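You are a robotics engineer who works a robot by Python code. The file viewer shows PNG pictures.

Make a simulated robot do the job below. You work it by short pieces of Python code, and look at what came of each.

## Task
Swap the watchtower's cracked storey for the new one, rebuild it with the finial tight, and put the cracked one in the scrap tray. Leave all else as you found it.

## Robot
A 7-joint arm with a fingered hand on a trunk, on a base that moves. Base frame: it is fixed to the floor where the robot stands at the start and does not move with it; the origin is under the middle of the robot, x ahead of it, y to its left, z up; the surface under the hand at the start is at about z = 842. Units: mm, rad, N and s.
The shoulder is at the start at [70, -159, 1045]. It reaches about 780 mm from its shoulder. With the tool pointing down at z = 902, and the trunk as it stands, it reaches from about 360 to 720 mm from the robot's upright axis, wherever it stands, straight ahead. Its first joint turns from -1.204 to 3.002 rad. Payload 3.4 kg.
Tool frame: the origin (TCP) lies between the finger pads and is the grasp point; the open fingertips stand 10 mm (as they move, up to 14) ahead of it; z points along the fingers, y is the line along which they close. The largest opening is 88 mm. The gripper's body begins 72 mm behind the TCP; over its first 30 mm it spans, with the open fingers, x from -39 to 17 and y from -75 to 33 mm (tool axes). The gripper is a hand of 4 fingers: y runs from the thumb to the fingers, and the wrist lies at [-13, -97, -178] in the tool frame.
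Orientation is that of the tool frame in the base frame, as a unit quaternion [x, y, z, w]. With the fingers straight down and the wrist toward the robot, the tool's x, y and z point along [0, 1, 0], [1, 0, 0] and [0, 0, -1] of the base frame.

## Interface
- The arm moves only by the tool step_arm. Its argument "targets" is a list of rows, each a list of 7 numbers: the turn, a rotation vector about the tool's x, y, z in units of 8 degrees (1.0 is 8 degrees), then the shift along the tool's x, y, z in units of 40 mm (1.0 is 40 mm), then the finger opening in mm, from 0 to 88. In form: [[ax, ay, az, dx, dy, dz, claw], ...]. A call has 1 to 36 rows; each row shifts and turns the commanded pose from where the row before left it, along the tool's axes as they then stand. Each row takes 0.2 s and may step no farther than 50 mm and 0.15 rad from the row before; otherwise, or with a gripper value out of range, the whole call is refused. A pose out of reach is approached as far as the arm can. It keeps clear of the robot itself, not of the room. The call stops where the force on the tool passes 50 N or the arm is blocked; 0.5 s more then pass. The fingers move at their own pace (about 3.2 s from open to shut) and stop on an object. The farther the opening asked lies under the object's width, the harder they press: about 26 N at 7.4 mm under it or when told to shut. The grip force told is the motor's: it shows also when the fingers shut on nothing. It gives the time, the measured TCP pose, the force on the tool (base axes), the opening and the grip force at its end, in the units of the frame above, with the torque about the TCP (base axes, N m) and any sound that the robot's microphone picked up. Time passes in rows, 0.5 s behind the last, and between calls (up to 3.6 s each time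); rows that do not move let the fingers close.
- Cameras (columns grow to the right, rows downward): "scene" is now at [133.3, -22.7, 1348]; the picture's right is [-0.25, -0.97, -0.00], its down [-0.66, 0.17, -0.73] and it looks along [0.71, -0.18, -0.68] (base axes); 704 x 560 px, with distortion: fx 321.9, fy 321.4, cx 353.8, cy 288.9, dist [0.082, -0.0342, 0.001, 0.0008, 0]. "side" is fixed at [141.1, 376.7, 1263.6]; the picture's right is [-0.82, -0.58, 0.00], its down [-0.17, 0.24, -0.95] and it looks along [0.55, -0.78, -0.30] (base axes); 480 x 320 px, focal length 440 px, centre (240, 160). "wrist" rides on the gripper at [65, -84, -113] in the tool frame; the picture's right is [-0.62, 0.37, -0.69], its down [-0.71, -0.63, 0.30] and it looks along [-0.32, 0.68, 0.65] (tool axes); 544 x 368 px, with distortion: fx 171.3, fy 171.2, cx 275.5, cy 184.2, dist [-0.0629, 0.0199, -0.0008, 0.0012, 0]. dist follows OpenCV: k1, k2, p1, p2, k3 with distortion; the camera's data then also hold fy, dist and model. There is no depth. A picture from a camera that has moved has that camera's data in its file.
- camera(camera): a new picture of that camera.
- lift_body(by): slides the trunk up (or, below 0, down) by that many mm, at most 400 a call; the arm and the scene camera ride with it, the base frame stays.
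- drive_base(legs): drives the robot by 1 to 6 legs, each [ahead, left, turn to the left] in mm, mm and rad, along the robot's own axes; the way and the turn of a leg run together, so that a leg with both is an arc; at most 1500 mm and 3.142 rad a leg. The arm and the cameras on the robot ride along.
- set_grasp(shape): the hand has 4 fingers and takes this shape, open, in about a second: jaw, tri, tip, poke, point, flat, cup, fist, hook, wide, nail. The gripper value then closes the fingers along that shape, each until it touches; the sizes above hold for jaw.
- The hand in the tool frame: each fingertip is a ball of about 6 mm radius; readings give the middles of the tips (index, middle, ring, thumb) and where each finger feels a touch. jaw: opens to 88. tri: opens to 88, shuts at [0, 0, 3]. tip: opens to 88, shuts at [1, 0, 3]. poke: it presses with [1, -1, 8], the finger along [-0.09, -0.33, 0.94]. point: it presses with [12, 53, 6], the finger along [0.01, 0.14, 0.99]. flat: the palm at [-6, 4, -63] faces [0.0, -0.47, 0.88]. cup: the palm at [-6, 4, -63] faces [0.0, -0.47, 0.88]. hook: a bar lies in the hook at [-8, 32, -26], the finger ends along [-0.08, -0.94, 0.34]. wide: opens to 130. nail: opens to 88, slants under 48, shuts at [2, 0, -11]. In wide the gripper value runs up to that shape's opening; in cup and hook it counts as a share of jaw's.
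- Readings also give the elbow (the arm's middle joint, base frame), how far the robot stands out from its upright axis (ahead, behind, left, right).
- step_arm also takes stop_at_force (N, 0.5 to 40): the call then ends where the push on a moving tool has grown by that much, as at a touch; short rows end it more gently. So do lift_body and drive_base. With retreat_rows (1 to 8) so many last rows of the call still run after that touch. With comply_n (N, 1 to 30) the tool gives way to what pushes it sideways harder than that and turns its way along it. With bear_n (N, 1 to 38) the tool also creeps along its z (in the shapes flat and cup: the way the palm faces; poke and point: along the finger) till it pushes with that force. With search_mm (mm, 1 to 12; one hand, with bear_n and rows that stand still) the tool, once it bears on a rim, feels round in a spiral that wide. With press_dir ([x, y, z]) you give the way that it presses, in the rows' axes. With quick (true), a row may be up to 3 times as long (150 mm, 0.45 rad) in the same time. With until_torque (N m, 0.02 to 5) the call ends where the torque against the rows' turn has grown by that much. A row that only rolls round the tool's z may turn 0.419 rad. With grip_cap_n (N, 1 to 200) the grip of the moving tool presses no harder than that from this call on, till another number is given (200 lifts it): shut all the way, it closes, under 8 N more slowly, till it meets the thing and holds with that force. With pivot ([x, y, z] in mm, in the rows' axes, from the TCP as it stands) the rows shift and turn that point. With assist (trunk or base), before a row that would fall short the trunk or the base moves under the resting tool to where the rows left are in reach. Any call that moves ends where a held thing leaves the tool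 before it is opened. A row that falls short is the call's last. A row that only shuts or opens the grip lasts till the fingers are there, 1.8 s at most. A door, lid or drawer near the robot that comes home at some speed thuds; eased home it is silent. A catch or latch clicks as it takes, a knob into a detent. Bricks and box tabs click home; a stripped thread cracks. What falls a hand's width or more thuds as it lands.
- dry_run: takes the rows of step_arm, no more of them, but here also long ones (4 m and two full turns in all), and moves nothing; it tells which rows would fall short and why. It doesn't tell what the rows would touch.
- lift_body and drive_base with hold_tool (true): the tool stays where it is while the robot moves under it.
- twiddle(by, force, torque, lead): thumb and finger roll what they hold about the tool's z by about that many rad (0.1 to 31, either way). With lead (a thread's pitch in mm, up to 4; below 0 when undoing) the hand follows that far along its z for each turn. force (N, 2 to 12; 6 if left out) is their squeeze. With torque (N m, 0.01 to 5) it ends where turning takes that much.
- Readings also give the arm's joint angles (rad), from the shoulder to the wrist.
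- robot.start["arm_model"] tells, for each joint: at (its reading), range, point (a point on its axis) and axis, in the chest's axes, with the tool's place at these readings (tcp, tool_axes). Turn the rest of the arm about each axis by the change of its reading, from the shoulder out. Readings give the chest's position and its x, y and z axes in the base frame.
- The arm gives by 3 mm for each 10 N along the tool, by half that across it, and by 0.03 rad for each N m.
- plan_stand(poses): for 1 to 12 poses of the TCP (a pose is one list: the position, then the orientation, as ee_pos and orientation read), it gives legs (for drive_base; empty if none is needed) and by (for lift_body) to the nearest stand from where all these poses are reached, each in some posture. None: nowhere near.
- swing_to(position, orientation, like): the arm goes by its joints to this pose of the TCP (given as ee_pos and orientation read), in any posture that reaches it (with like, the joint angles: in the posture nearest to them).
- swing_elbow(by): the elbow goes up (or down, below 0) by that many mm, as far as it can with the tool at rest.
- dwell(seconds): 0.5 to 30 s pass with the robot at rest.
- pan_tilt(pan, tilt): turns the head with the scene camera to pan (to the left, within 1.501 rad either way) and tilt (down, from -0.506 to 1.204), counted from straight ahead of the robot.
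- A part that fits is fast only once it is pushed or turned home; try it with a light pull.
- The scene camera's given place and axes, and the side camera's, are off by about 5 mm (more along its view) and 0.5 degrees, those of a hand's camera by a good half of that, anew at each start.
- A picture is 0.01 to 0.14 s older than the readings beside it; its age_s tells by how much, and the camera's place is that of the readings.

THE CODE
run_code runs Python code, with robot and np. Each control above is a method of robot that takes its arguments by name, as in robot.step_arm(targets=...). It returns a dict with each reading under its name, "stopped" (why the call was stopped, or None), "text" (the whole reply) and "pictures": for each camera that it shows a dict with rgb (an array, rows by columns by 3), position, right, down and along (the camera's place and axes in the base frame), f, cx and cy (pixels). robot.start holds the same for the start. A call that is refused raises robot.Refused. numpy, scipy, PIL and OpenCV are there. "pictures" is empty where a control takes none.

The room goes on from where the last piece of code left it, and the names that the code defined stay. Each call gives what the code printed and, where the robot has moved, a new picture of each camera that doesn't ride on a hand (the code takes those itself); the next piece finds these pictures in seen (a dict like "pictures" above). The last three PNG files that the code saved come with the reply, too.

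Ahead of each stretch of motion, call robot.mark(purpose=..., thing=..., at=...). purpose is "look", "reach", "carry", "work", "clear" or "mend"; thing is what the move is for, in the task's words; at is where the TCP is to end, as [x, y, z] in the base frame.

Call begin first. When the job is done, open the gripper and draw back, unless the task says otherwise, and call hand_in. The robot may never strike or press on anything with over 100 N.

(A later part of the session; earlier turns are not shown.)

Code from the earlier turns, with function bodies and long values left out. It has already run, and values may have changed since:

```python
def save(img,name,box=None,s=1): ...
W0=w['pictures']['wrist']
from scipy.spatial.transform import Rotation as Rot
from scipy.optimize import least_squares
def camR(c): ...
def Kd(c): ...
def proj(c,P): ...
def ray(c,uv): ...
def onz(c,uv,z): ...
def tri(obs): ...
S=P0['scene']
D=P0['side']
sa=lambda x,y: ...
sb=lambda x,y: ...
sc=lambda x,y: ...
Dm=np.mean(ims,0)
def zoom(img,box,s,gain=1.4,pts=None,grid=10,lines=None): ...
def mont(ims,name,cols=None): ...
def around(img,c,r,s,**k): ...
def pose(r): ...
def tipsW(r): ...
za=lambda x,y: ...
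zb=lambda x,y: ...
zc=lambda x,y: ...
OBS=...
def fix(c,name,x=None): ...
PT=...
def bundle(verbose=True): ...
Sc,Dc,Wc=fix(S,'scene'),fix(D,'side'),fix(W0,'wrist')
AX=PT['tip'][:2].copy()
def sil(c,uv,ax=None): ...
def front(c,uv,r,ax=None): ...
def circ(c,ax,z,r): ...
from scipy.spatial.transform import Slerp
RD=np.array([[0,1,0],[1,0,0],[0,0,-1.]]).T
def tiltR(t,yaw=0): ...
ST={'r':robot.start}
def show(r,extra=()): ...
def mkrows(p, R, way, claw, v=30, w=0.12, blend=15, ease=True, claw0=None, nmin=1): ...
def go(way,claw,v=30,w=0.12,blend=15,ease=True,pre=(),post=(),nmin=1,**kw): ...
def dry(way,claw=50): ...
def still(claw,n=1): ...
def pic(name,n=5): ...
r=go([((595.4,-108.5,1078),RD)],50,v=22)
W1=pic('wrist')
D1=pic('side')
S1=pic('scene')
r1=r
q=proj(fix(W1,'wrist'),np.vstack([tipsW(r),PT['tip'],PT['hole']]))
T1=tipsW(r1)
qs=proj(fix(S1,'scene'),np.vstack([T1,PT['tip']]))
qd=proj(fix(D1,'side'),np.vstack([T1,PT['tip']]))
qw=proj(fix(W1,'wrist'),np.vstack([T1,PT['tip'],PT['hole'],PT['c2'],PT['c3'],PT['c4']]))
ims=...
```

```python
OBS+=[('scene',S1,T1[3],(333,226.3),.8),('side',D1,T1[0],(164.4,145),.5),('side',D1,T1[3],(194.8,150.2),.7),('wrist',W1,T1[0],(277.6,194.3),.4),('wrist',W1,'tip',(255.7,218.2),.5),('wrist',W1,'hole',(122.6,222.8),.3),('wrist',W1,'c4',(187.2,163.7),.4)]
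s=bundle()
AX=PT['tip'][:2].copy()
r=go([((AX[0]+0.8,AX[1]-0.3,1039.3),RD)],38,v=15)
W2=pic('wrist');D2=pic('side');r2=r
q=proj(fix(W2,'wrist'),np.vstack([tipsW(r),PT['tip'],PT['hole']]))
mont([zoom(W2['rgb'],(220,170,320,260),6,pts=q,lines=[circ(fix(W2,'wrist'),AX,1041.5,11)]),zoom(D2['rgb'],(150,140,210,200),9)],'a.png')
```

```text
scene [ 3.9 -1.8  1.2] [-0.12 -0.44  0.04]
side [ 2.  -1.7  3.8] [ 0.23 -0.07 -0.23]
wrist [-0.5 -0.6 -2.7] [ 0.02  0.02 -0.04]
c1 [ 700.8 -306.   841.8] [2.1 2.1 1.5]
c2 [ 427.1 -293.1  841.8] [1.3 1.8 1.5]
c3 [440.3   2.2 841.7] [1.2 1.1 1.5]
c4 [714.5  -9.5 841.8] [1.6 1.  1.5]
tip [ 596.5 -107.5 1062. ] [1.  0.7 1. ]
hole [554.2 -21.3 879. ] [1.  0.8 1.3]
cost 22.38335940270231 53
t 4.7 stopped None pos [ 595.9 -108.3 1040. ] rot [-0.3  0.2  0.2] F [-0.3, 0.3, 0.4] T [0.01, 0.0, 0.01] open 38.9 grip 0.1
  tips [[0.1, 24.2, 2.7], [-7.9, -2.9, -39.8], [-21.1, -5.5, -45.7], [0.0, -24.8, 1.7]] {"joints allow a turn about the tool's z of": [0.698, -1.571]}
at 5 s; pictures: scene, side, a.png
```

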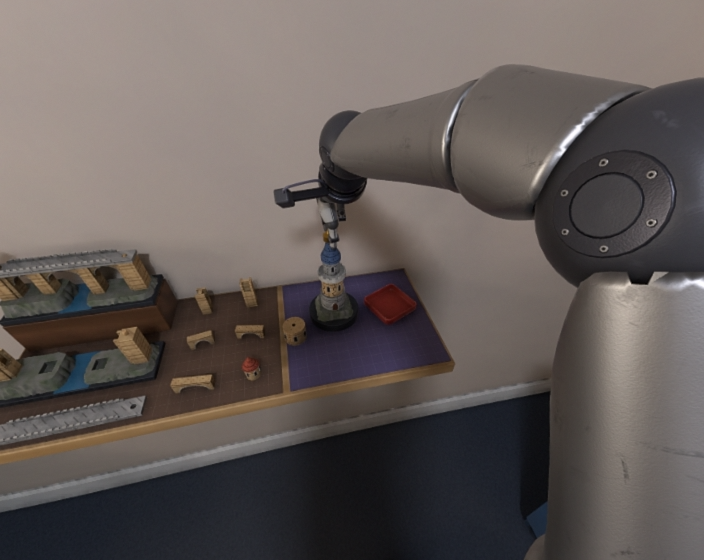

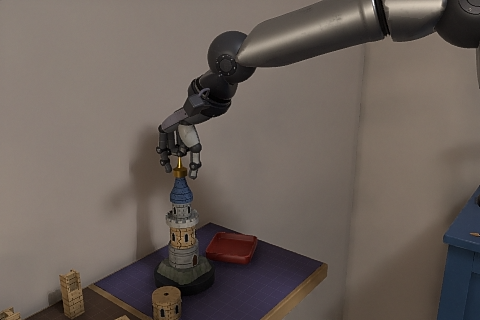

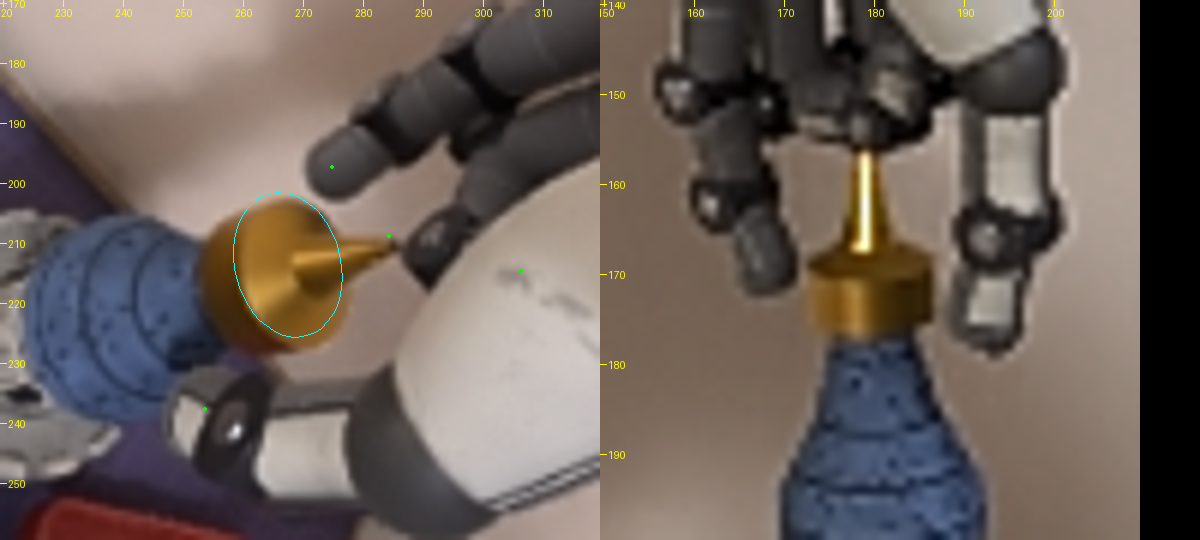

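```python
robot.mark(purpose='work',thing='finial',at=[596.5,-108,1041.5])
r=show(robot.twiddle(by=-6.3,force=8,lead=-1.5))
print(r['text'])
W3=pic('wrist');D3=pic('side');r3=r
q=proj(fix(W3,'wrist'),np.vstack([tipsW(r),PT['tip'],PT['hole']]))
mont([zoom(W3['rgb'],(220,170,320,260),6,pts=q,lines=[circ(fix(W3,'wrist'),AX,1041.5,11)]),zoom(D3['rgb'],(150,140,210,200),9)],'a.png')
```

```text
t 58.3 stopped None pos [ 594.2 -106.1 1043.1] rot [-0.4 -0.1 61. ] F [0.5, 0.3, -0.6] T [0.0, 0.01, -0.02] open 30.9 grip 0.0
  tips [[0.0, 21.1, 3.4], [-6.9, -2.5, -41.6], [-20.6, -6.7, -46.7], [-0.8, -21.6, 1.5]] {'mean force': [-0.18, 0.18, -0.03], 'fingers rolled': -6.301, 'strokes': 6}
time: 58.3
ee_pos: [594.2, -106.1, 1043.1]
orientation: [0.25, 0.968, -0.002, 0.003]
force: [0.5, 0.3, -0.6]
mean force: [-0.18, 0.18, -0.03]
ft_torque: [0.0, 0.01, -0.02]
opening: 30.9
grip_force: 0.0
shape: tip
fingertips: [[0.0, 21.1, 3.4], [-6.9, -2.5, -41.6], [-20.6, -6.7, -46.7], [-0.8, -21.6, 1.5]]
joint angles: [2.314, 0.478, 0.754, 1.087, -0.356, -1.1, -0.855]
elbow: [275.1, -269.3, 1206.2]
trunk travel left (down, up): [-667.0, 173.0]
robot x, y, heading: [-2.1, -2.6, -0.002]
stands out: [641.0, 225.0, 226.0, 346.0]
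chest position: [-0.4, -0.4, 1044.8]
chest axes: [[1.0, 0.0, -0.0009], [0.0, 1.0, 0.0011], [0.0009, -0.0011, 1.0]]
head pan, tilt: [-0.255, 0.75]
fingers rolled: -6.301
strokes: 6
at 58 s; pictures: scene, side, a.png
```

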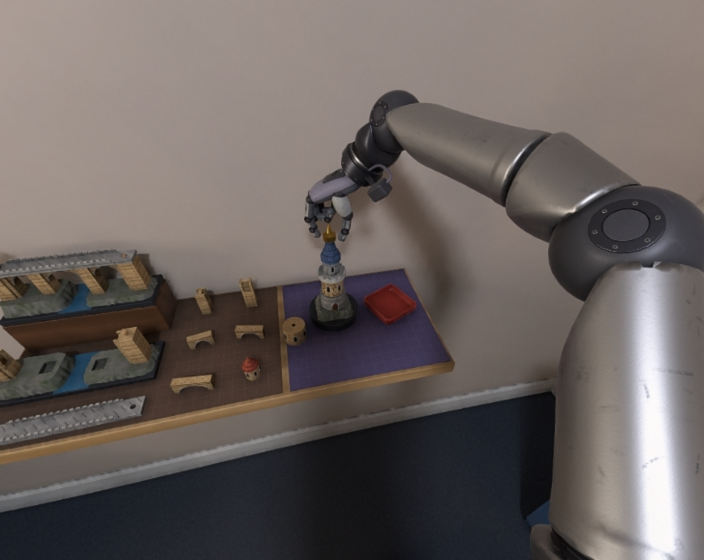

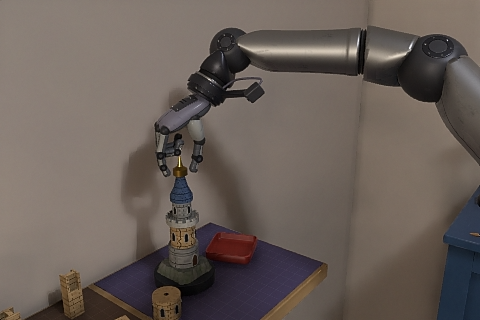

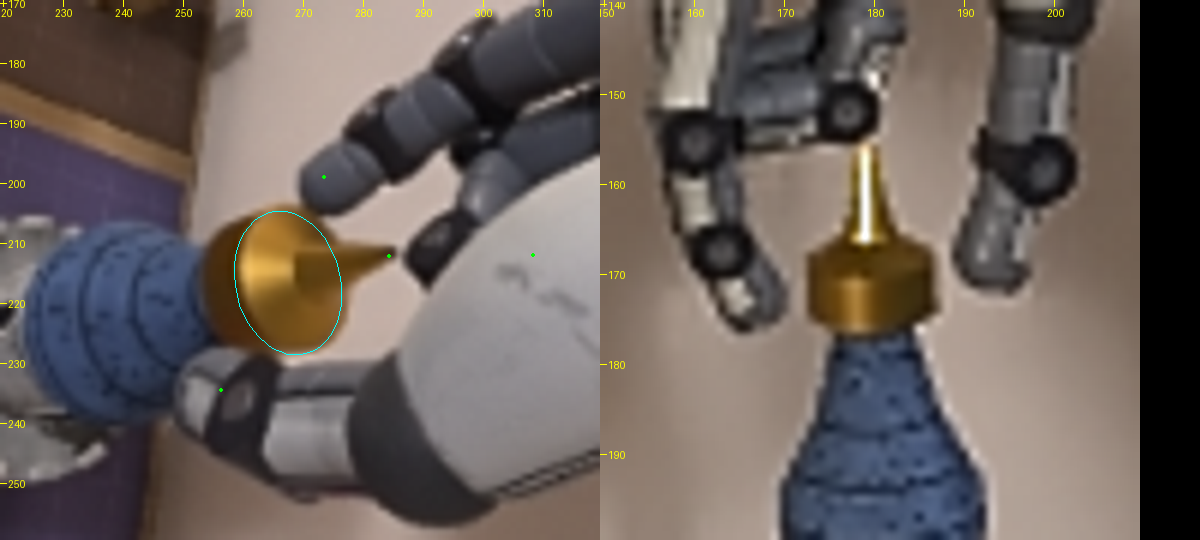

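```python
from scipy.ndimage import map_coordinates
def shift(a,b,box,x0=(0,0)):
    yy,xx=np.mgrid[box[1]:box[3],box[0]:box[2]]
    A=a[box[1]:box[3],box[0]:box[2]].astype(float)
    def f(x): return np.concatenate([(map_coordinates(b[...,k].astype(float)[max(0,box[1]-30):box[3]+30,max(0,box[0]-30):box[2]+30],[yy+x[1]-max(0,box[1]-30),xx+x[0]-max(0,box[0]-30)],order=3)*x[2]-A[...,k]).ravel() for k in range(3)])
    s=least_squares(f,[x0[0]+.01,x0[1]+.01,1],loss='soft_l1',f_scale=5,diff_step=None); return s.x.round(2),round(float(np.sqrt(np.mean(s.fun**2))),1)
print('fin',shift(Dm,D3['rgb'],(172,158,188,179)))
print('roof',shift(Dm,D3['rgb'],(168,182,195,204)))
print('base',shift(Dm,D3['rgb'],(160,245,205,285)))
mont([zoom(x,(140,145,225,300),5) for x in (Dm,D3['rgb'])],'a.png')
S3=pic('scene')
T3=tipsW(r3)
qs=proj(fix(S3,'scene'),np.vstack([T3,PT['tip']])); qd=proj(fix(D3,'side'),np.vstack([T3,PT['tip']]))
mont([zoom(S3['rgb'],(305,215,355,255),12,pts=qs,grid=5),zoom(D3['rgb'],(155,150,205,190),12,pts=qd,grid=5)],'b.png')
```

```text
fin (array([ 0.04, -0.72,  0.84]), 19.3)
roof (array([-0.05, -0.01,  0.93]), 14.5)
base (array([ 0.01, -0.  ,  1.  ]), 1.5)
at 58 s; pictures: a.png, b.png
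```

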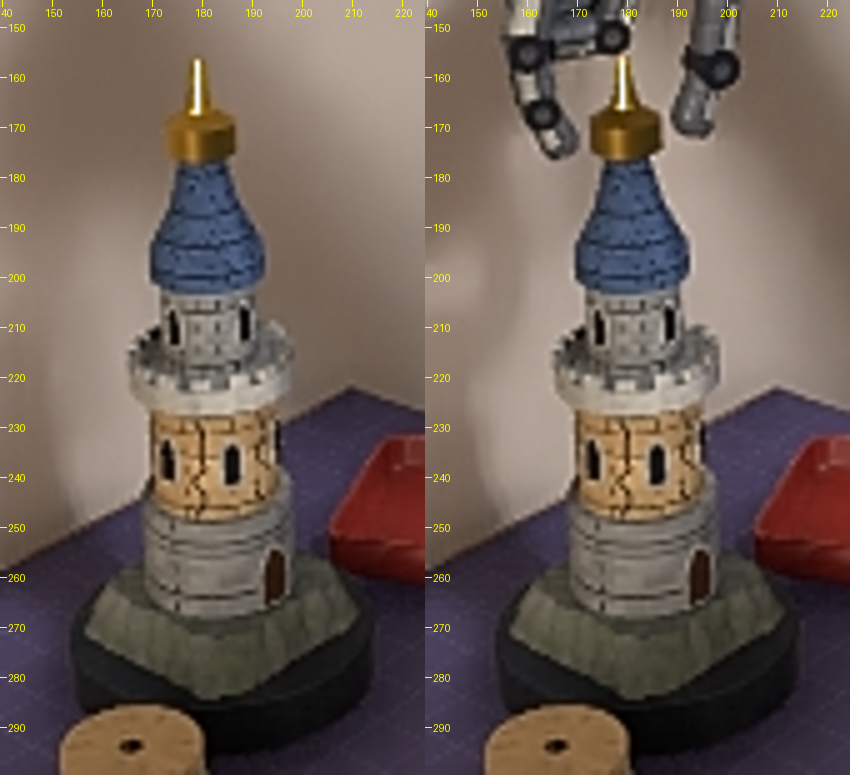

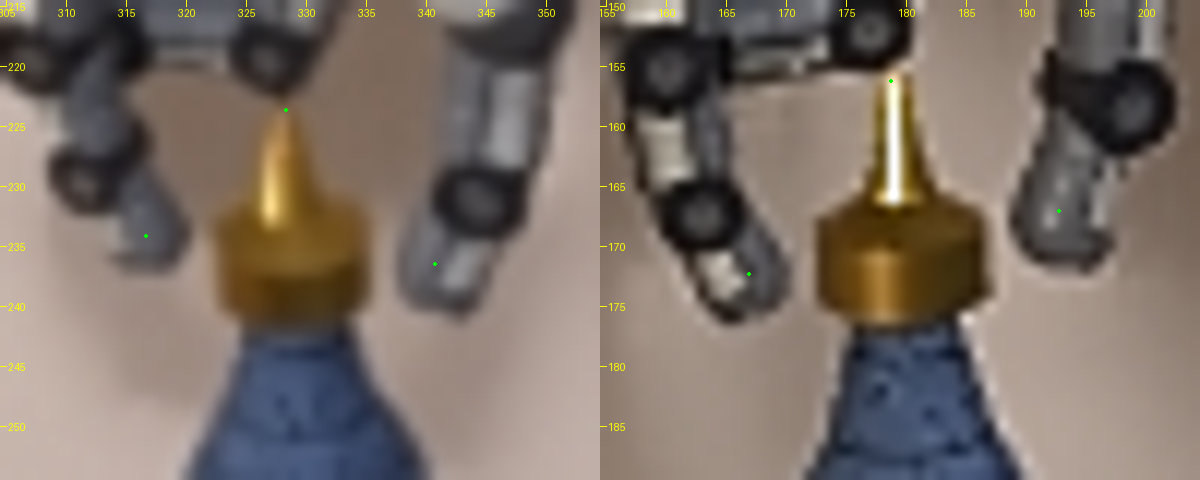

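```python
robot.mark(purpose='work',thing='finial',at=[595.5,-107.3,1045])
r=go([((595.3,-107.2,1041.2),RD)],31,w=0.3)
r=show(robot.twiddle(by=-19,force=7,lead=-1.2))
print(r['text'])
W4=pic('wrist');D4=pic('side');r4=r
print('fin',shift(Dm,D4['rgb'],(172,158,188,179),(0,-2)))
q=proj(fix(W4,'wrist'),np.vstack([tipsW(r),PT['tip'],PT['hole']]))
mont([zoom(W4['rgb'],(220,170,320,260),6,pts=q,lines=[circ(fix(W4,'wrist'),AX,1041.5,11)]),zoom(D4['rgb'],(150,140,210,200),9)],'a.png')
```

```text
t 60.1 stopped None pos [ 595.4 -108.9 1039.7] rot [ 0.4 -0.1  0.2] F [-0.2, -0.3, -0.3] T [0.0, 0.02, 0.0] open 31.0 grip 0.0
  tips [[0.0, 21.1, 3.4], [-6.1, -3.8, -39.4], [-20.6, -6.7, -46.7], [-0.8, -21.6, 1.5]] {"joints allow a turn about the tool's z of": [0.524, -1.571]}
t 129.6 stopped None pos [ 594.8 -105.4 1044.7] rot [ 0.3  0.2 70.2] F [-0.1, 0.3, 0.3] T [0.02, 0.03, 0.0] open 28.3 grip 0.0
  tips [[0.1, 19.3, 3.1], [-6.4, -2.6, -40.9], [-20.6, -6.7, -46.7], [0.1, -19.7, 2.0]] {'mean force': [0.01, 0.33, -0.36], 'fingers rolled': -8.552, 'strokes': 8}
time: 129.6
ee_pos: [594.8, -105.4, 1044.7]
orientation: [0.172, 0.985, 0.001, -0.003]
force: [-0.1, 0.3, 0.3]
mean force: [0.01, 0.33, -0.36]
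ft_torque: [0.02, 0.03, 0.0]
opening: 28.3
grip_force: 0.0
shape: tip
fingertips: [[0.1, 19.3, 3.1], [-6.4, -2.6, -40.9], [-20.6, -6.7, -46.7], [0.1, -19.7, 2.0]]
joint angles: [2.244, 0.438, 0.787, 0.941, -0.29, -1.248, -1.03]
elbow: [285.8, -259.4, 1192.5]
trunk travel left (down, up): [-667.0, 173.0]
robot x, y, heading: [-2.1, -2.6, -0.002]
stands out: [640.0, 225.0, 227.0, 333.0]
chest position: [1.5, -1.1, 1043.3]
chest axes: [[1.0, 0.0, -0.0009], [0.0, 1.0, 0.0011], [0.0009, -0.0011, 1.0]]
head pan, tilt: [-0.255, 0.75]
fingers rolled: -8.552
strokes: 8
fin (array([-0.05, -1.66,  0.84]), 20.8)
at 130 s; pictures: scene, side, a.png
```

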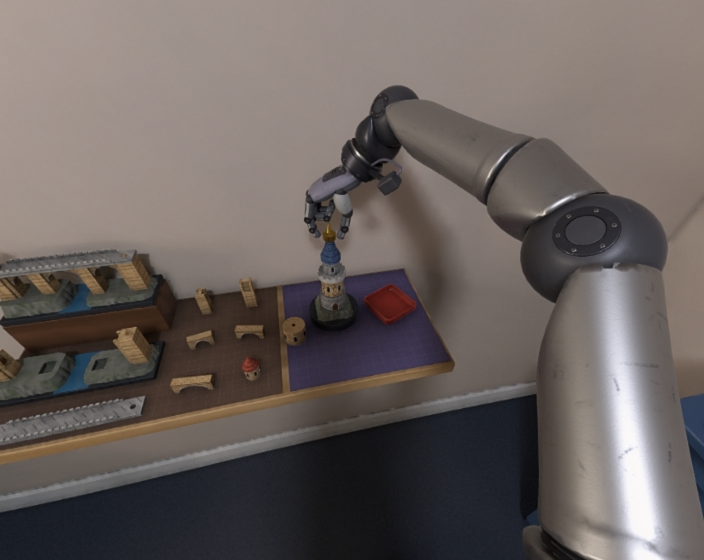

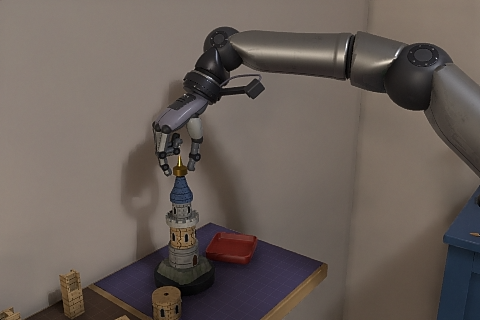

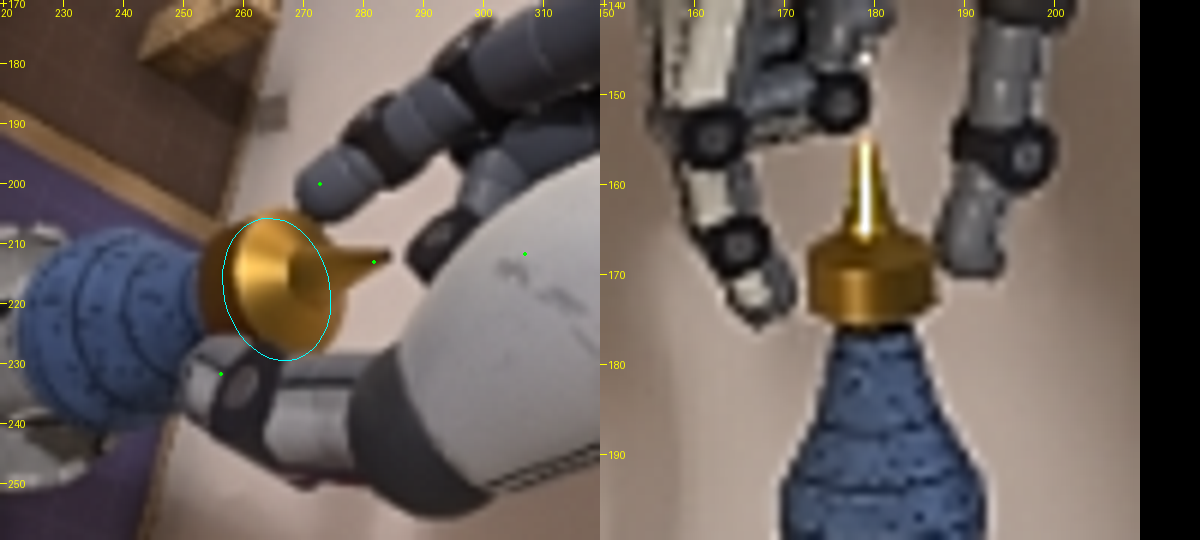

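```python
robot.mark(purpose='work',thing='finial',at=[595.5,-107.3,1046])
r=go([((595.5,-106.2,1043.0),RD)],30,w=0.3)
r=show(robot.twiddle(by=-19,force=7,lead=-1.1))
print(r['text'])
W5=pic('wrist');D5=pic('side');r5=r
print('fin',shift(Dm,D5['rgb'],(172,158,188,179),(0,-2.5)))
q=proj(fix(W5,'wrist'),np.vstack([tipsW(r),PT['tip'],PT['hole']]))
mont([zoom(W5['rgb'],(220,170,320,260),6,pts=q,lines=[circ(fix(W5,'wrist'),AX,1041.5,11)]),zoom(D5['rgb'],(150,140,210,200),9)],'a.png')
```

```text
t 131.3 stopped None pos [ 594.5 -107.1 1041.8] rot [ 0.  -0.3  0. ] F [-0.1, -0.8, -0.3] T [-0.03, -0.02, 0.01] open 30.5 grip 0.1
  tips [[-0.3, 20.8, 3.0], [-7.8, -2.9, -39.8], [-20.6, -6.7, -46.7], [-0.5, -22.2, 2.1]] {"joints allow a turn about the tool's z of": [0.524, -1.571]}
t 192.4 stopped None pos [ 594.5 -106.  1046.2] rot [ 0.6  0.6 69. ] F [-0.5, 0.5, -0.1] T [0.02, 0.0, 0.0] open 28.6 grip 0.1
  tips [[0.0, 19.4, 2.1], [-6.8, -4.0, -39.5], [-20.6, -6.7, -46.7], [0.4, -22.1, 1.5]] {'mean force': [-0.3, 0.09, -0.44], 'fingers rolled': -7.505, 'strokes': 7}
time: 192.4
ee_pos: [594.5, -106.0, 1046.2]
orientation: [0.182, 0.983, 0.0, -0.007]
force: [-0.5, 0.5, -0.1]
mean force: [-0.3, 0.09, -0.44]
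ft_torque: [0.02, 0.0, 0.0]
opening: 28.6
grip_force: 0.1
shape: tip
fingertips: [[0.0, 19.4, 2.1], [-6.8, -4.0, -39.5], [-20.6, -6.7, -46.7], [0.4, -22.1, 1.5]]
joint angles: [2.253, 0.429, 0.77, 0.937, -0.278, -1.248, -1.014]
elbow: [289.0, -256.6, 1193.9]
trunk travel left (down, up): [-667.0, 173.0]
robot x, y, heading: [-2.1, -2.6, -0.002]
stands out: [641.0, 225.0, 227.0, 331.0]
chest position: [1.5, -1.1, 1043.3]
chest axes: [[1.0, 0.0, -0.0009], [0.0, 1.0, 0.0011], [0.0009, -0.0011, 1.0]]
head pan, tilt: [-0.255, 0.75]
fingers rolled: -7.505
strokes: 7
fin (array([-0.06, -2.37,  0.85]), 19.2)
at 192 s; pictures: scene, side, a.png
```

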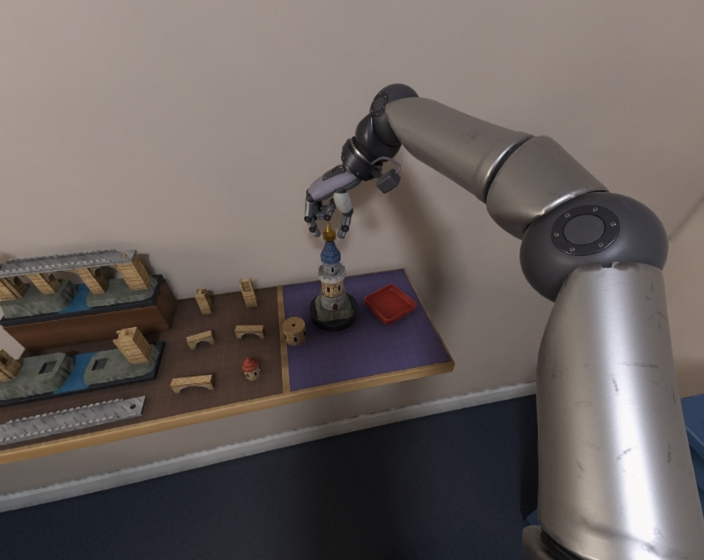

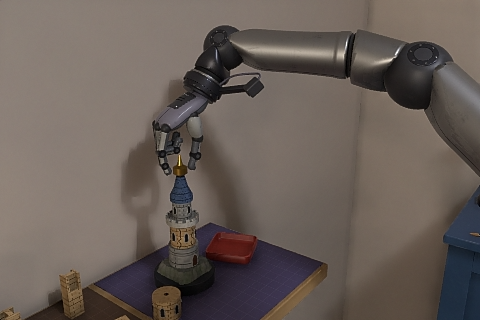

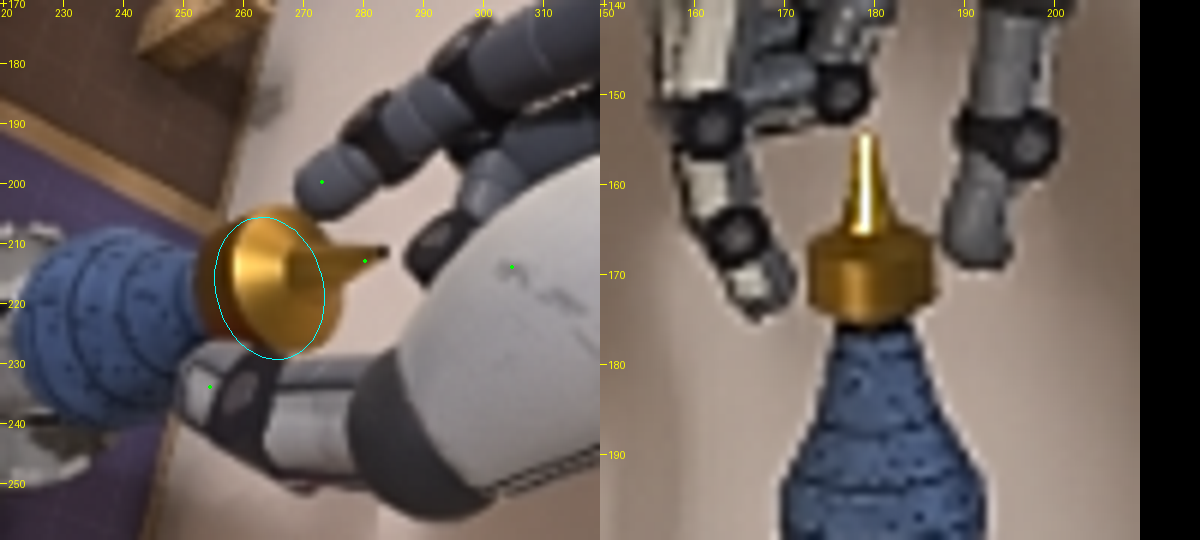

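```python
robot.mark(purpose='work',thing='finial',at=[595.5,-107.3,1047])
r=go([((595.8,-106.6,1044.3),RD)],30,w=0.3)
r=show(robot.twiddle(by=-19,force=7,lead=-1.0))
print(r['text'])
W6=pic('wrist');D6=pic('side');r6=r
print('fin',shift(Dm,D6['rgb'],(172,158,188,179),(0,-3.3)))
q=proj(fix(W6,'wrist'),np.vstack([tipsW(r),PT['tip'],PT['hole']]))
mont([zoom(W6['rgb'],(220,170,320,260),6,pts=q,lines=[circ(fix(W6,'wrist'),AX,1041.5,11)]),zoom(D6['rgb'],(150,140,210,200),9)],'a.png')
```

```text
t 194.2 stopped None pos [ 598.  -107.9 1044.9] rot [ 0.2 -0.2 -0.1] F [-0.4, 0.7, -0.3] T [0.03, 0.04, 0.04] open 29.8 grip 0.1
  tips [[-0.2, 20.8, 2.5], [-6.8, -4.0, -39.5], [-20.6, -6.7, -46.7], [-0.5, -21.6, 1.9]] {"joints allow a turn about the tool's z of": [0.524, -1.571]}
t 226.2 stopped it has come off its thread and is still held pos [ 594.  -108.2 1050.4] rot [-0.1  0.4 70.1] F [-0.1, 0.7, -1.1] T [-0.02, 0.05, 0.02] open 18.7 grip 7.0
  tips [[0.8, 15.1, 2.5], [-6.7, -1.9, -49.2], [-21.1, -3.7, -54.8], [-0.3, -16.0, 3.1]] {'touch': [[0.4, 11.0, 2.8], None, None, [-0.4, -10.8, 3.9]], 'fingers rolled': -4.363, 'strokes': 4}
time: 226.2
ee_pos: [594.0, -108.2, 1050.4]
orientation: [0.173, 0.985, -0.003, -0.002]
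force: [-0.1, 0.7, -1.1]
ft_torque: [-0.02, 0.05, 0.02]
opening: 18.7
grip_force: 7.0
shape: tip
fingertips: [[0.8, 15.1, 2.5], [-6.7, -1.9, -49.2], [-21.1, -3.7, -54.8], [-0.3, -16.0, 3.1]]
touch: [[0.4, 11.0, 2.8], -, -, [-0.4, -10.8, 3.9]]
joint angles: [2.255, 0.424, 0.77, 0.92, -0.274, -1.267, -1.033]
elbow: [289.7, -256.3, 1197.9]
trunk travel left (down, up): [-667.0, 173.0]
robot x, y, heading: [-2.1, -2.6, -0.002]
stands out: [640.0, 225.0, 227.0, 329.0]
chest position: [1.5, -1.1, 1043.3]
chest axes: [[1.0, 0.0, -0.001], [0.0, 1.0, 0.0011], [0.001, -0.0011, 1.0]]
head pan, tilt: [-0.255, 0.75]
fingers rolled: -4.363
strokes: 4
stopped: it has come off its thread and is still held
fin (array([ 0.3 , -6.28,  0.83]), 28.6)
at 226 s; pictures: scene, side, a.png
```

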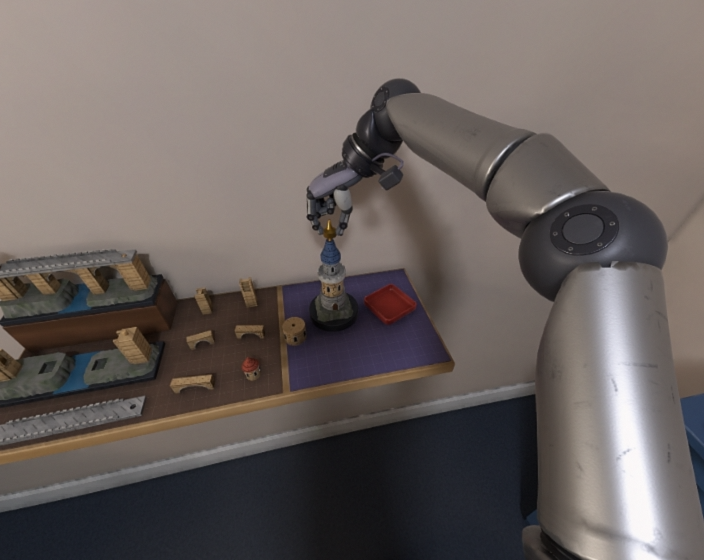

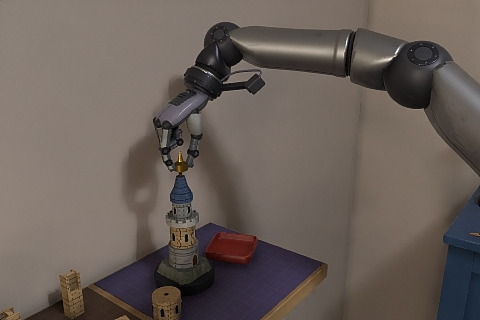

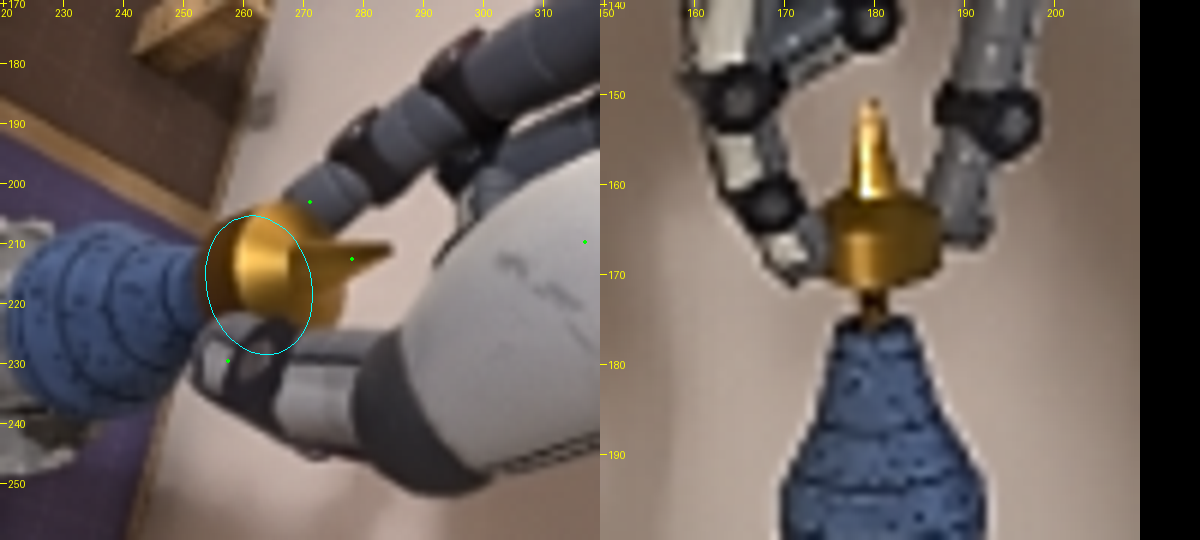

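```python
robot.mark(purpose='carry',thing='finial',at=[485,-85,851])
p,R=pose(ST['r'])
r=go([(p+[0,0,18],R)],0,v=8,grip_cap_n=7)
W7=pic('wrist');D7=pic('side');S7=pic('scene');r7=r
mont([zoom(W7['rgb'],(210,180,300,260),6),zoom(D7['rgb'],(155,130,205,190),9),zoom(S7['rgb'],(305,200,355,260),9)],'a.png')
```

```text
t 227.6 stopped None pos [ 595.5 -109.4 1068.6] rot [-0.1  0.4 70.1] F [0.8, -0.3, -0.6] T [-0.02, 0.0, 0.01] open 18.7 grip 7.3
  tips [[0.8, 15.1, 2.5], [-6.7, -1.9, -49.2], [-21.1, -3.7, -54.8], [-0.3, -16.0, 3.1]] {'touch': [[1.0, 10.6, 3.1], None, None, [0.9, -10.9, 2.6]], "joints allow a turn about the tool's z of": [1.92, -0.175]}
at 228 s; pictures: scene, side, a.png
```

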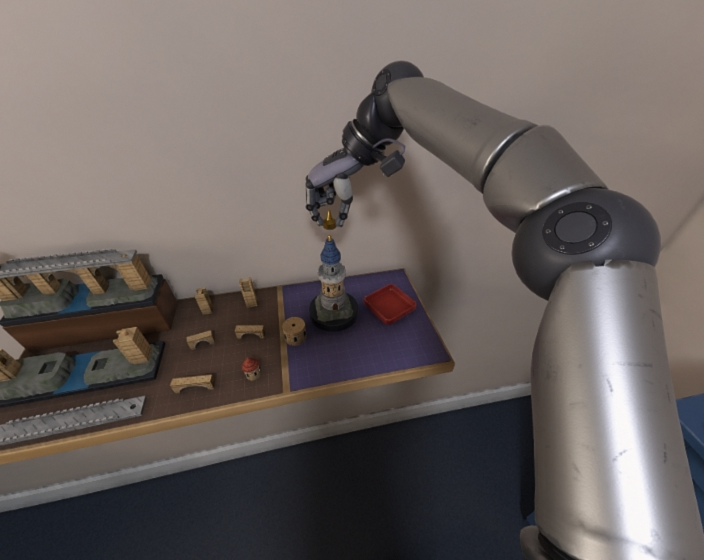

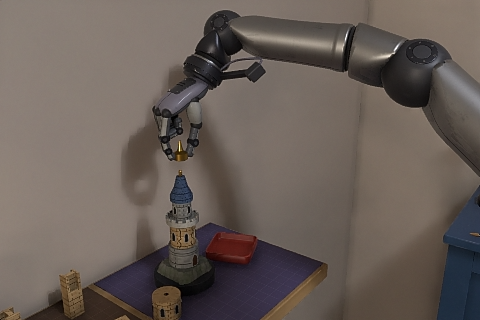

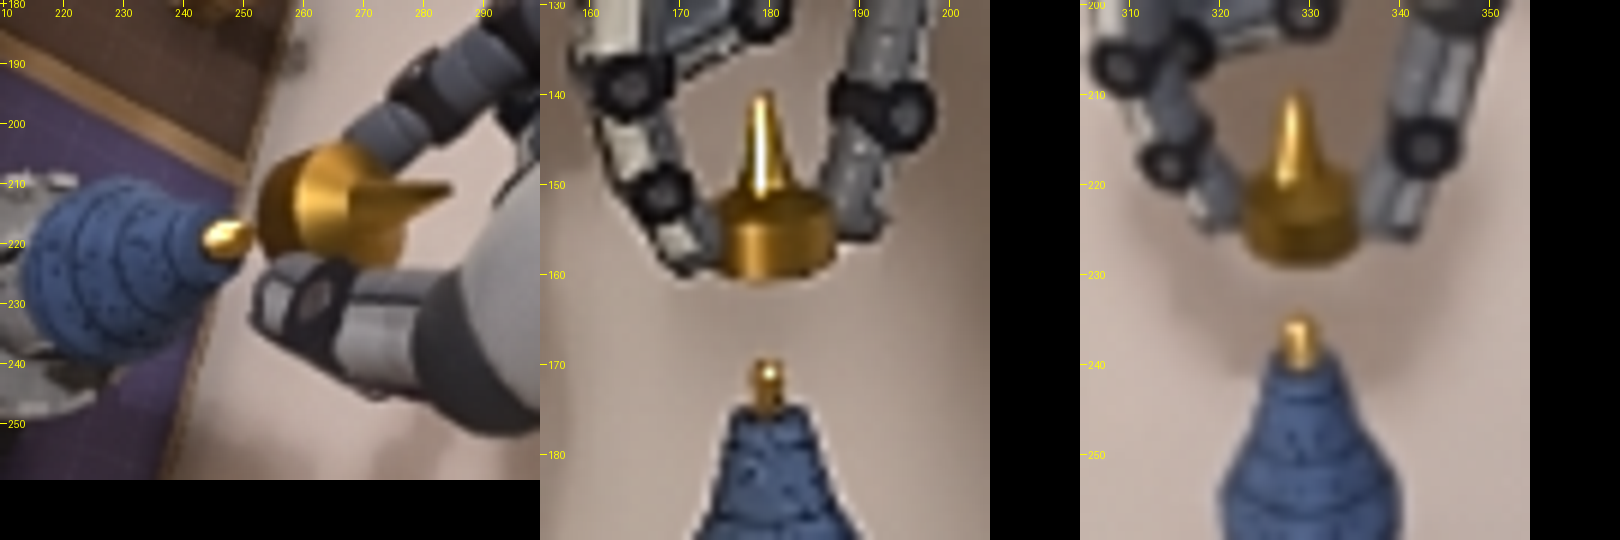

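```python
PT['rod']=np.array([596,-107.5,1037.5])
OBS+=[('side',D7,'rod',(179.7,171.2),.4),('scene',S7,'rod',(328.9,236.4),.4),('wrist',W7,'rod',(247.9,218.8),.8),
('scene',S3,T3[0],(316.8,233.6),.7),('scene',S3,T3[3],(341,236.6),.7),('side',D3,T3[0],(166.6,172.2),.7),('side',D3,T3[3],(192.5,167.5),.7)]
s=bundle()
FIN=np.array([485,-75.])
r=go([((530,-90,1062),tiltR(0,55)),((*FIN,990),tiltR(0,38)),((*FIN,860),tiltR(0,25))],0,v=28,blend=40)
r=go([((*FIN,848),tiltR(0,25))],0,v=2,ease=False,stop_at_force=2)
W8=pic('wrist');S8=pic('scene')
q=proj(fix(S8,'scene'),pose(r)[0])[0]
mont([zoom(W8['rgb'],(220,180,310,260),6),around(S8['rgb'],q,25,10)],'a.png')
```

```text
scene [ 3.6 -1.8  1.4] [-0.11 -0.46  0.09]
side [ 2.2 -1.7  3.9] [ 0.22 -0.07 -0.2 ]
wrist [-0.3 -0.6 -2.7] [ 0.04  0.06 -0.  ]
c1 [ 700.6 -306.   841.9] [2.  2.  1.4]
c2 [ 427.  -293.3  841.9] [1.2 1.7 1.4]
c3 [440.    2.1 841.8] [1.1 1.  1.4]
c4 [714.2  -9.5 841.9] [1.5 0.9 1.4]
tip [ 596.5 -107.6 1062. ] [0.9 0.7 1. ]
hole [554.  -21.4 879. ] [0.9 0.8 1.2]
rod [ 594.4 -106.6 1038. ] [0.8 0.6 0.7]
cost 26.334118226125156 64
t 230.8 stopped None pos [485.7 -72.5 861.3] rot [-0.1 -0.4 25.2] F [-0.2, -0.8, -0.3] T [0.02, 0.02, -0.04] open 18.1 grip 6.9
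  tips [[0.1, 14.7, 3.7], [-6.7, -1.9, -49.2], [-21.1, -3.7, -54.8], [1.0, -14.6, 1.4]] {'touch': [[1.1, 12.0, 2.4], None, None, [1.0, -11.2, 1.4]], "joints allow a turn about the tool's z of": [0.349, -3.491]}
t 232.4 stopped stopped in row 6: the force on the tool changed by as much as was asked; the commanded pose now lies on the row's line, as far along as the tool got pos [486.4 -74.3 852.6] rot [ 0.2  0.2 25.1] F [-0.1, -0.4, 0.1] T [0.01, -0.02, 0.02] open 17.5 grip 7.2
  tips [[-0.5, 14.5, 2.9], [-6.7, -1.9, -49.2], [-21.1, -3.7, -54.8], [-0.2, -16.0, 2.0]] {'touch': [[0.5, 10.9, 2.9], None, None, [-0.1, -11.0, 3.0]], "joints allow a turn about the tool's z of": [0.349, -3.491], 'stopped in row 6': "the force on the tool changed by as much as was asked; the commanded pose now lies on the row's line, as far along as the tool got"}
at 232 s; pictures: scene, side, a.png
```

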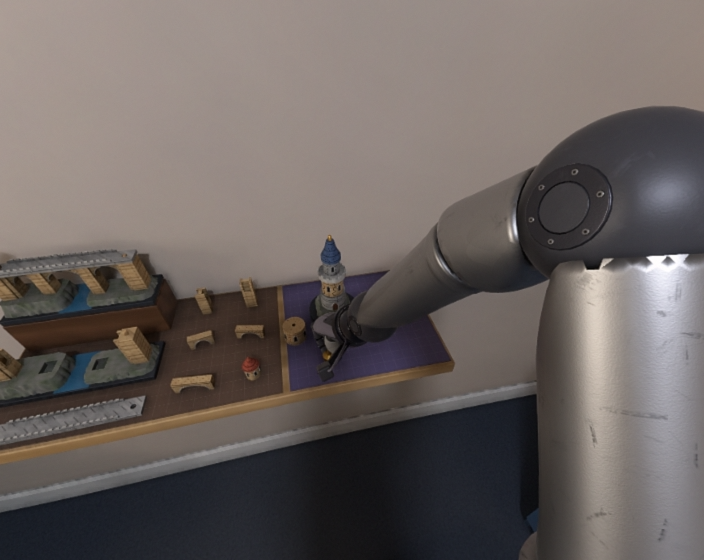

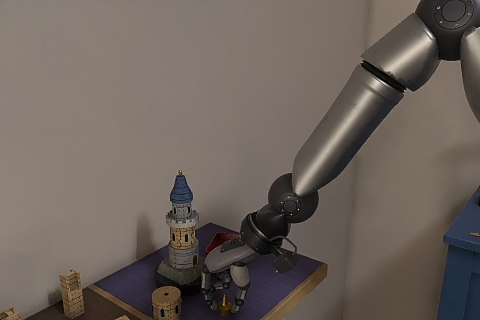

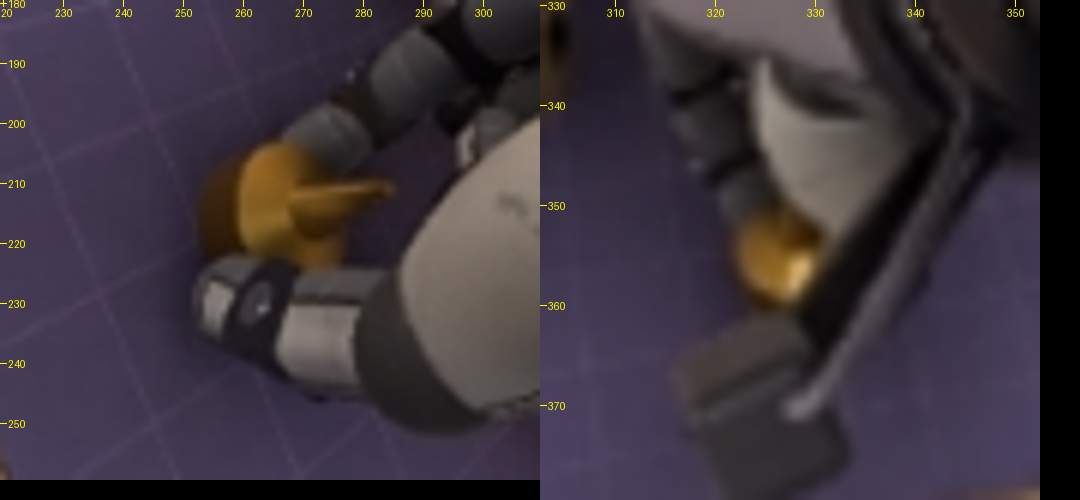

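```python
FINP=pose(ST['r'])
robot.mark(purpose='clear',thing='finial',at=[495,-80,1010])
p,R=pose(ST['r'])
r=go([(p+[0,0,50],R),((500,-82,1020),R)],42,v=35,pre=still(42))
robot.mark(purpose='reach',thing='roof',at=[595.5,-107,998])
show(robot.set_grasp(shape='tri'))
r=go([((525,-88,1072),tiltR(0,25)),((595.5,-107,1072),tiltR(0,25)),((595.5,-107,1040),tiltR(0,25))],60,v=25,blend=25)
W9=pic('wrist');D9=pic('side');S9=pic('scene');r9=r
T9=tipsW(r9)
def three(W,D,S,r,name='a.png',extra=(),rw=50,rd=35,rs=35,cw=None,off=(0,0,0),lines=None):
    p,R=pose(r);X=np.vstack([p+off,tipsW(r),PT['rod']]+list(extra));ims=[]
    for c,n,rr in((W,'wrist',rw),(D,'side',rd),(S,'scene',rs)):
        cc=fix(c,n);q=proj(cc,X);ims.append(around(c['rgb'],q[0],rr,280/rr,pts=q[1:],lines=[circ(cc,*l) for l in lines] if lines else None))
    mont(ims,name)
three(W9,D9,S9,r9,off=(0,0,-15))
```

```text
t 235.6 stopped None pos [ 498.7  -82.6 1022. ] rot [ 0.2  0.2 25.1] F [-0.3, 0.3, -0.5] T [0.01, 0.03, 0.04] open 42.0 grip 0.1
  tips [[0.5, 27.2, 4.3], [-7.1, -4.4, -40.0], [-20.6, -6.4, -46.4], [1.0, -27.9, 3.1]] {"joints allow a turn about the tool's z of": [0.175, -2.269]}
t 236.5 stopped None pos [ 498.8  -82.5 1021.9] rot [ 0.2  0.2 25.1] F [-0.1, 0.3, 0.0] T [0.01, -0.03, 0.0] open 78.7 grip 0.1
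  tips [[7.3, 50.2, 2.0], [-8.2, 45.1, 4.2], [-20.6, -6.4, -46.4], [0.4, -50.1, 1.1]] {}
t 239.1 stopped None pos [ 594.4 -108.  1037.1] rot [ 0.1 -0.2 24.6] F [-0.6, 0.1, 0.0] T [0.04, -0.01, -0.01] open 60.8 grip 0.0
  tips [[7.4, 36.0, 3.4], [-7.8, 35.5, 3.7], [-20.6, -6.4, -46.4], [0.4, -36.0, 3.3]] {"joints allow a turn about the tool's z of": [0.873, -1.222]}
at 239 s; pictures: scene, side, a.png
```

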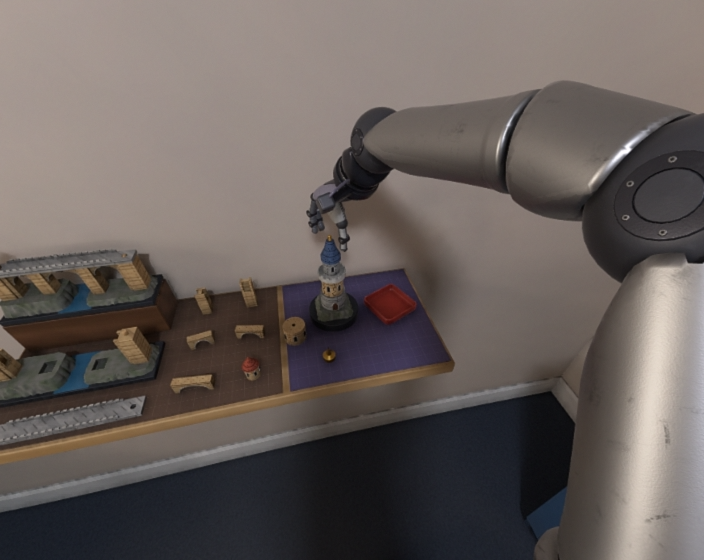

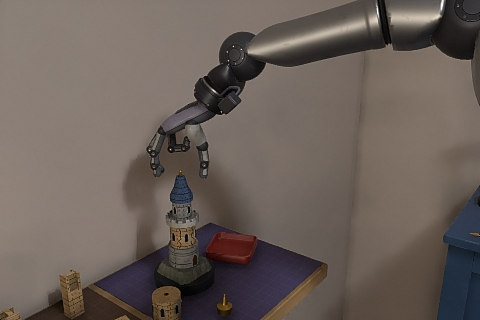

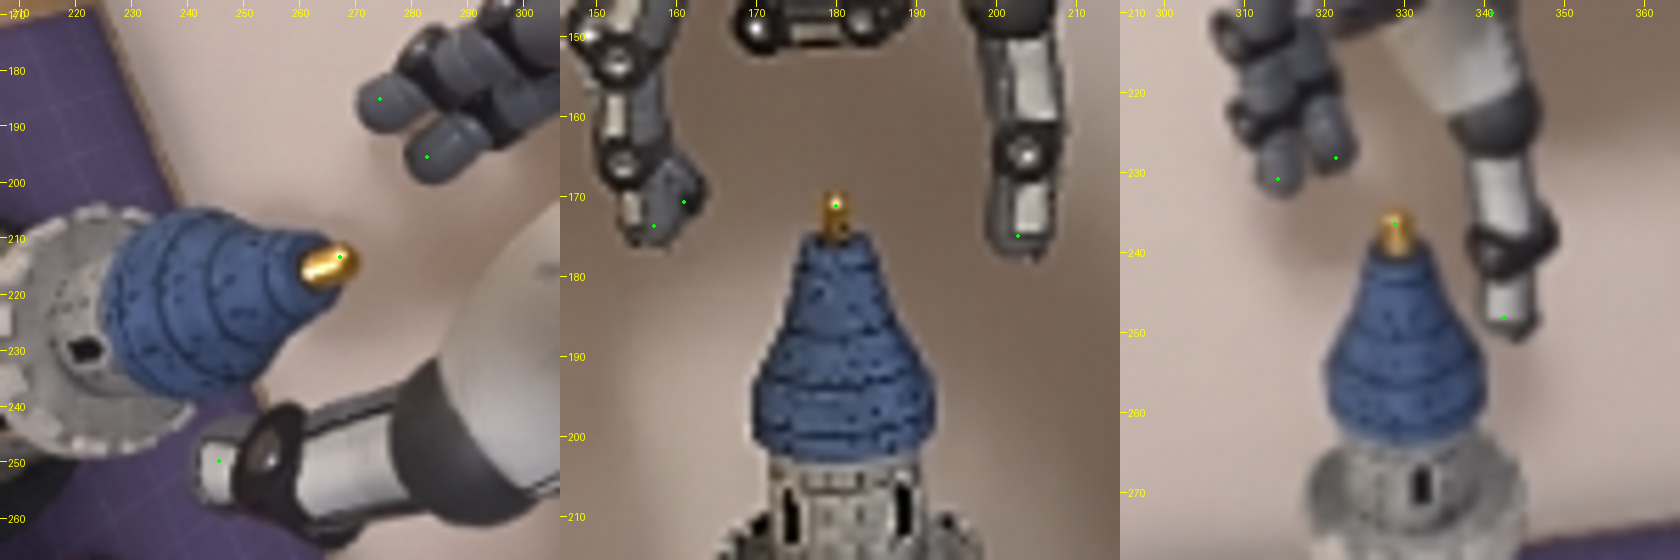

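```python
p,R=pose(ST['r'])
r=go([(p+[0.2,0.7,-39],R)],46,v=15)
r=show(robot.step_arm(targets=still(0,1),grip_cap_n=8))
W10=pic('wrist');D10=pic('side');S10=pic('scene');r10=r
three(W10,D10,S10,r10,off=(0,0,10))
```

```text
t 240.5 stopped None pos [ 594.2 -106.3  999. ] rot [ 0.1 -0.2 24.6] F [-0.1, 0.1, 0.1] T [0.03, 0.02, -0.06] open 45.6 grip 0.2
  tips [[7.4, 29.4, 3.0], [-7.6, 27.8, 3.4], [-20.3, -5.2, -45.6], [0.7, -30.4, 2.3]] {"joints allow a turn about the tool's z of": [0.698, -1.222]}
t 242.2 stopped None pos [ 594.2 -106.3  998.8] rot [ 0.1 -0.2 24.6] F [0.6, -0.8, 0.1] T [0.01, 0.01, -0.04] open 30.2 grip 7.9
  tips [[6.5, 21.8, 2.9], [-7.9, 20.8, 2.9], [-21.6, -6.3, -51.1], [0.3, -23.7, 2.7]] {'mean force': [-0.03, -0.16, 0.07], 'touch': [[4.8, 17.7, 3.3], [-6.7, 16.6, 3.2], None, [0.2, -19.2, 3.1]], "joints allow a turn about the tool's z of": [0.698, -1.222]}
at 242 s; pictures: scene, side, a.png
```

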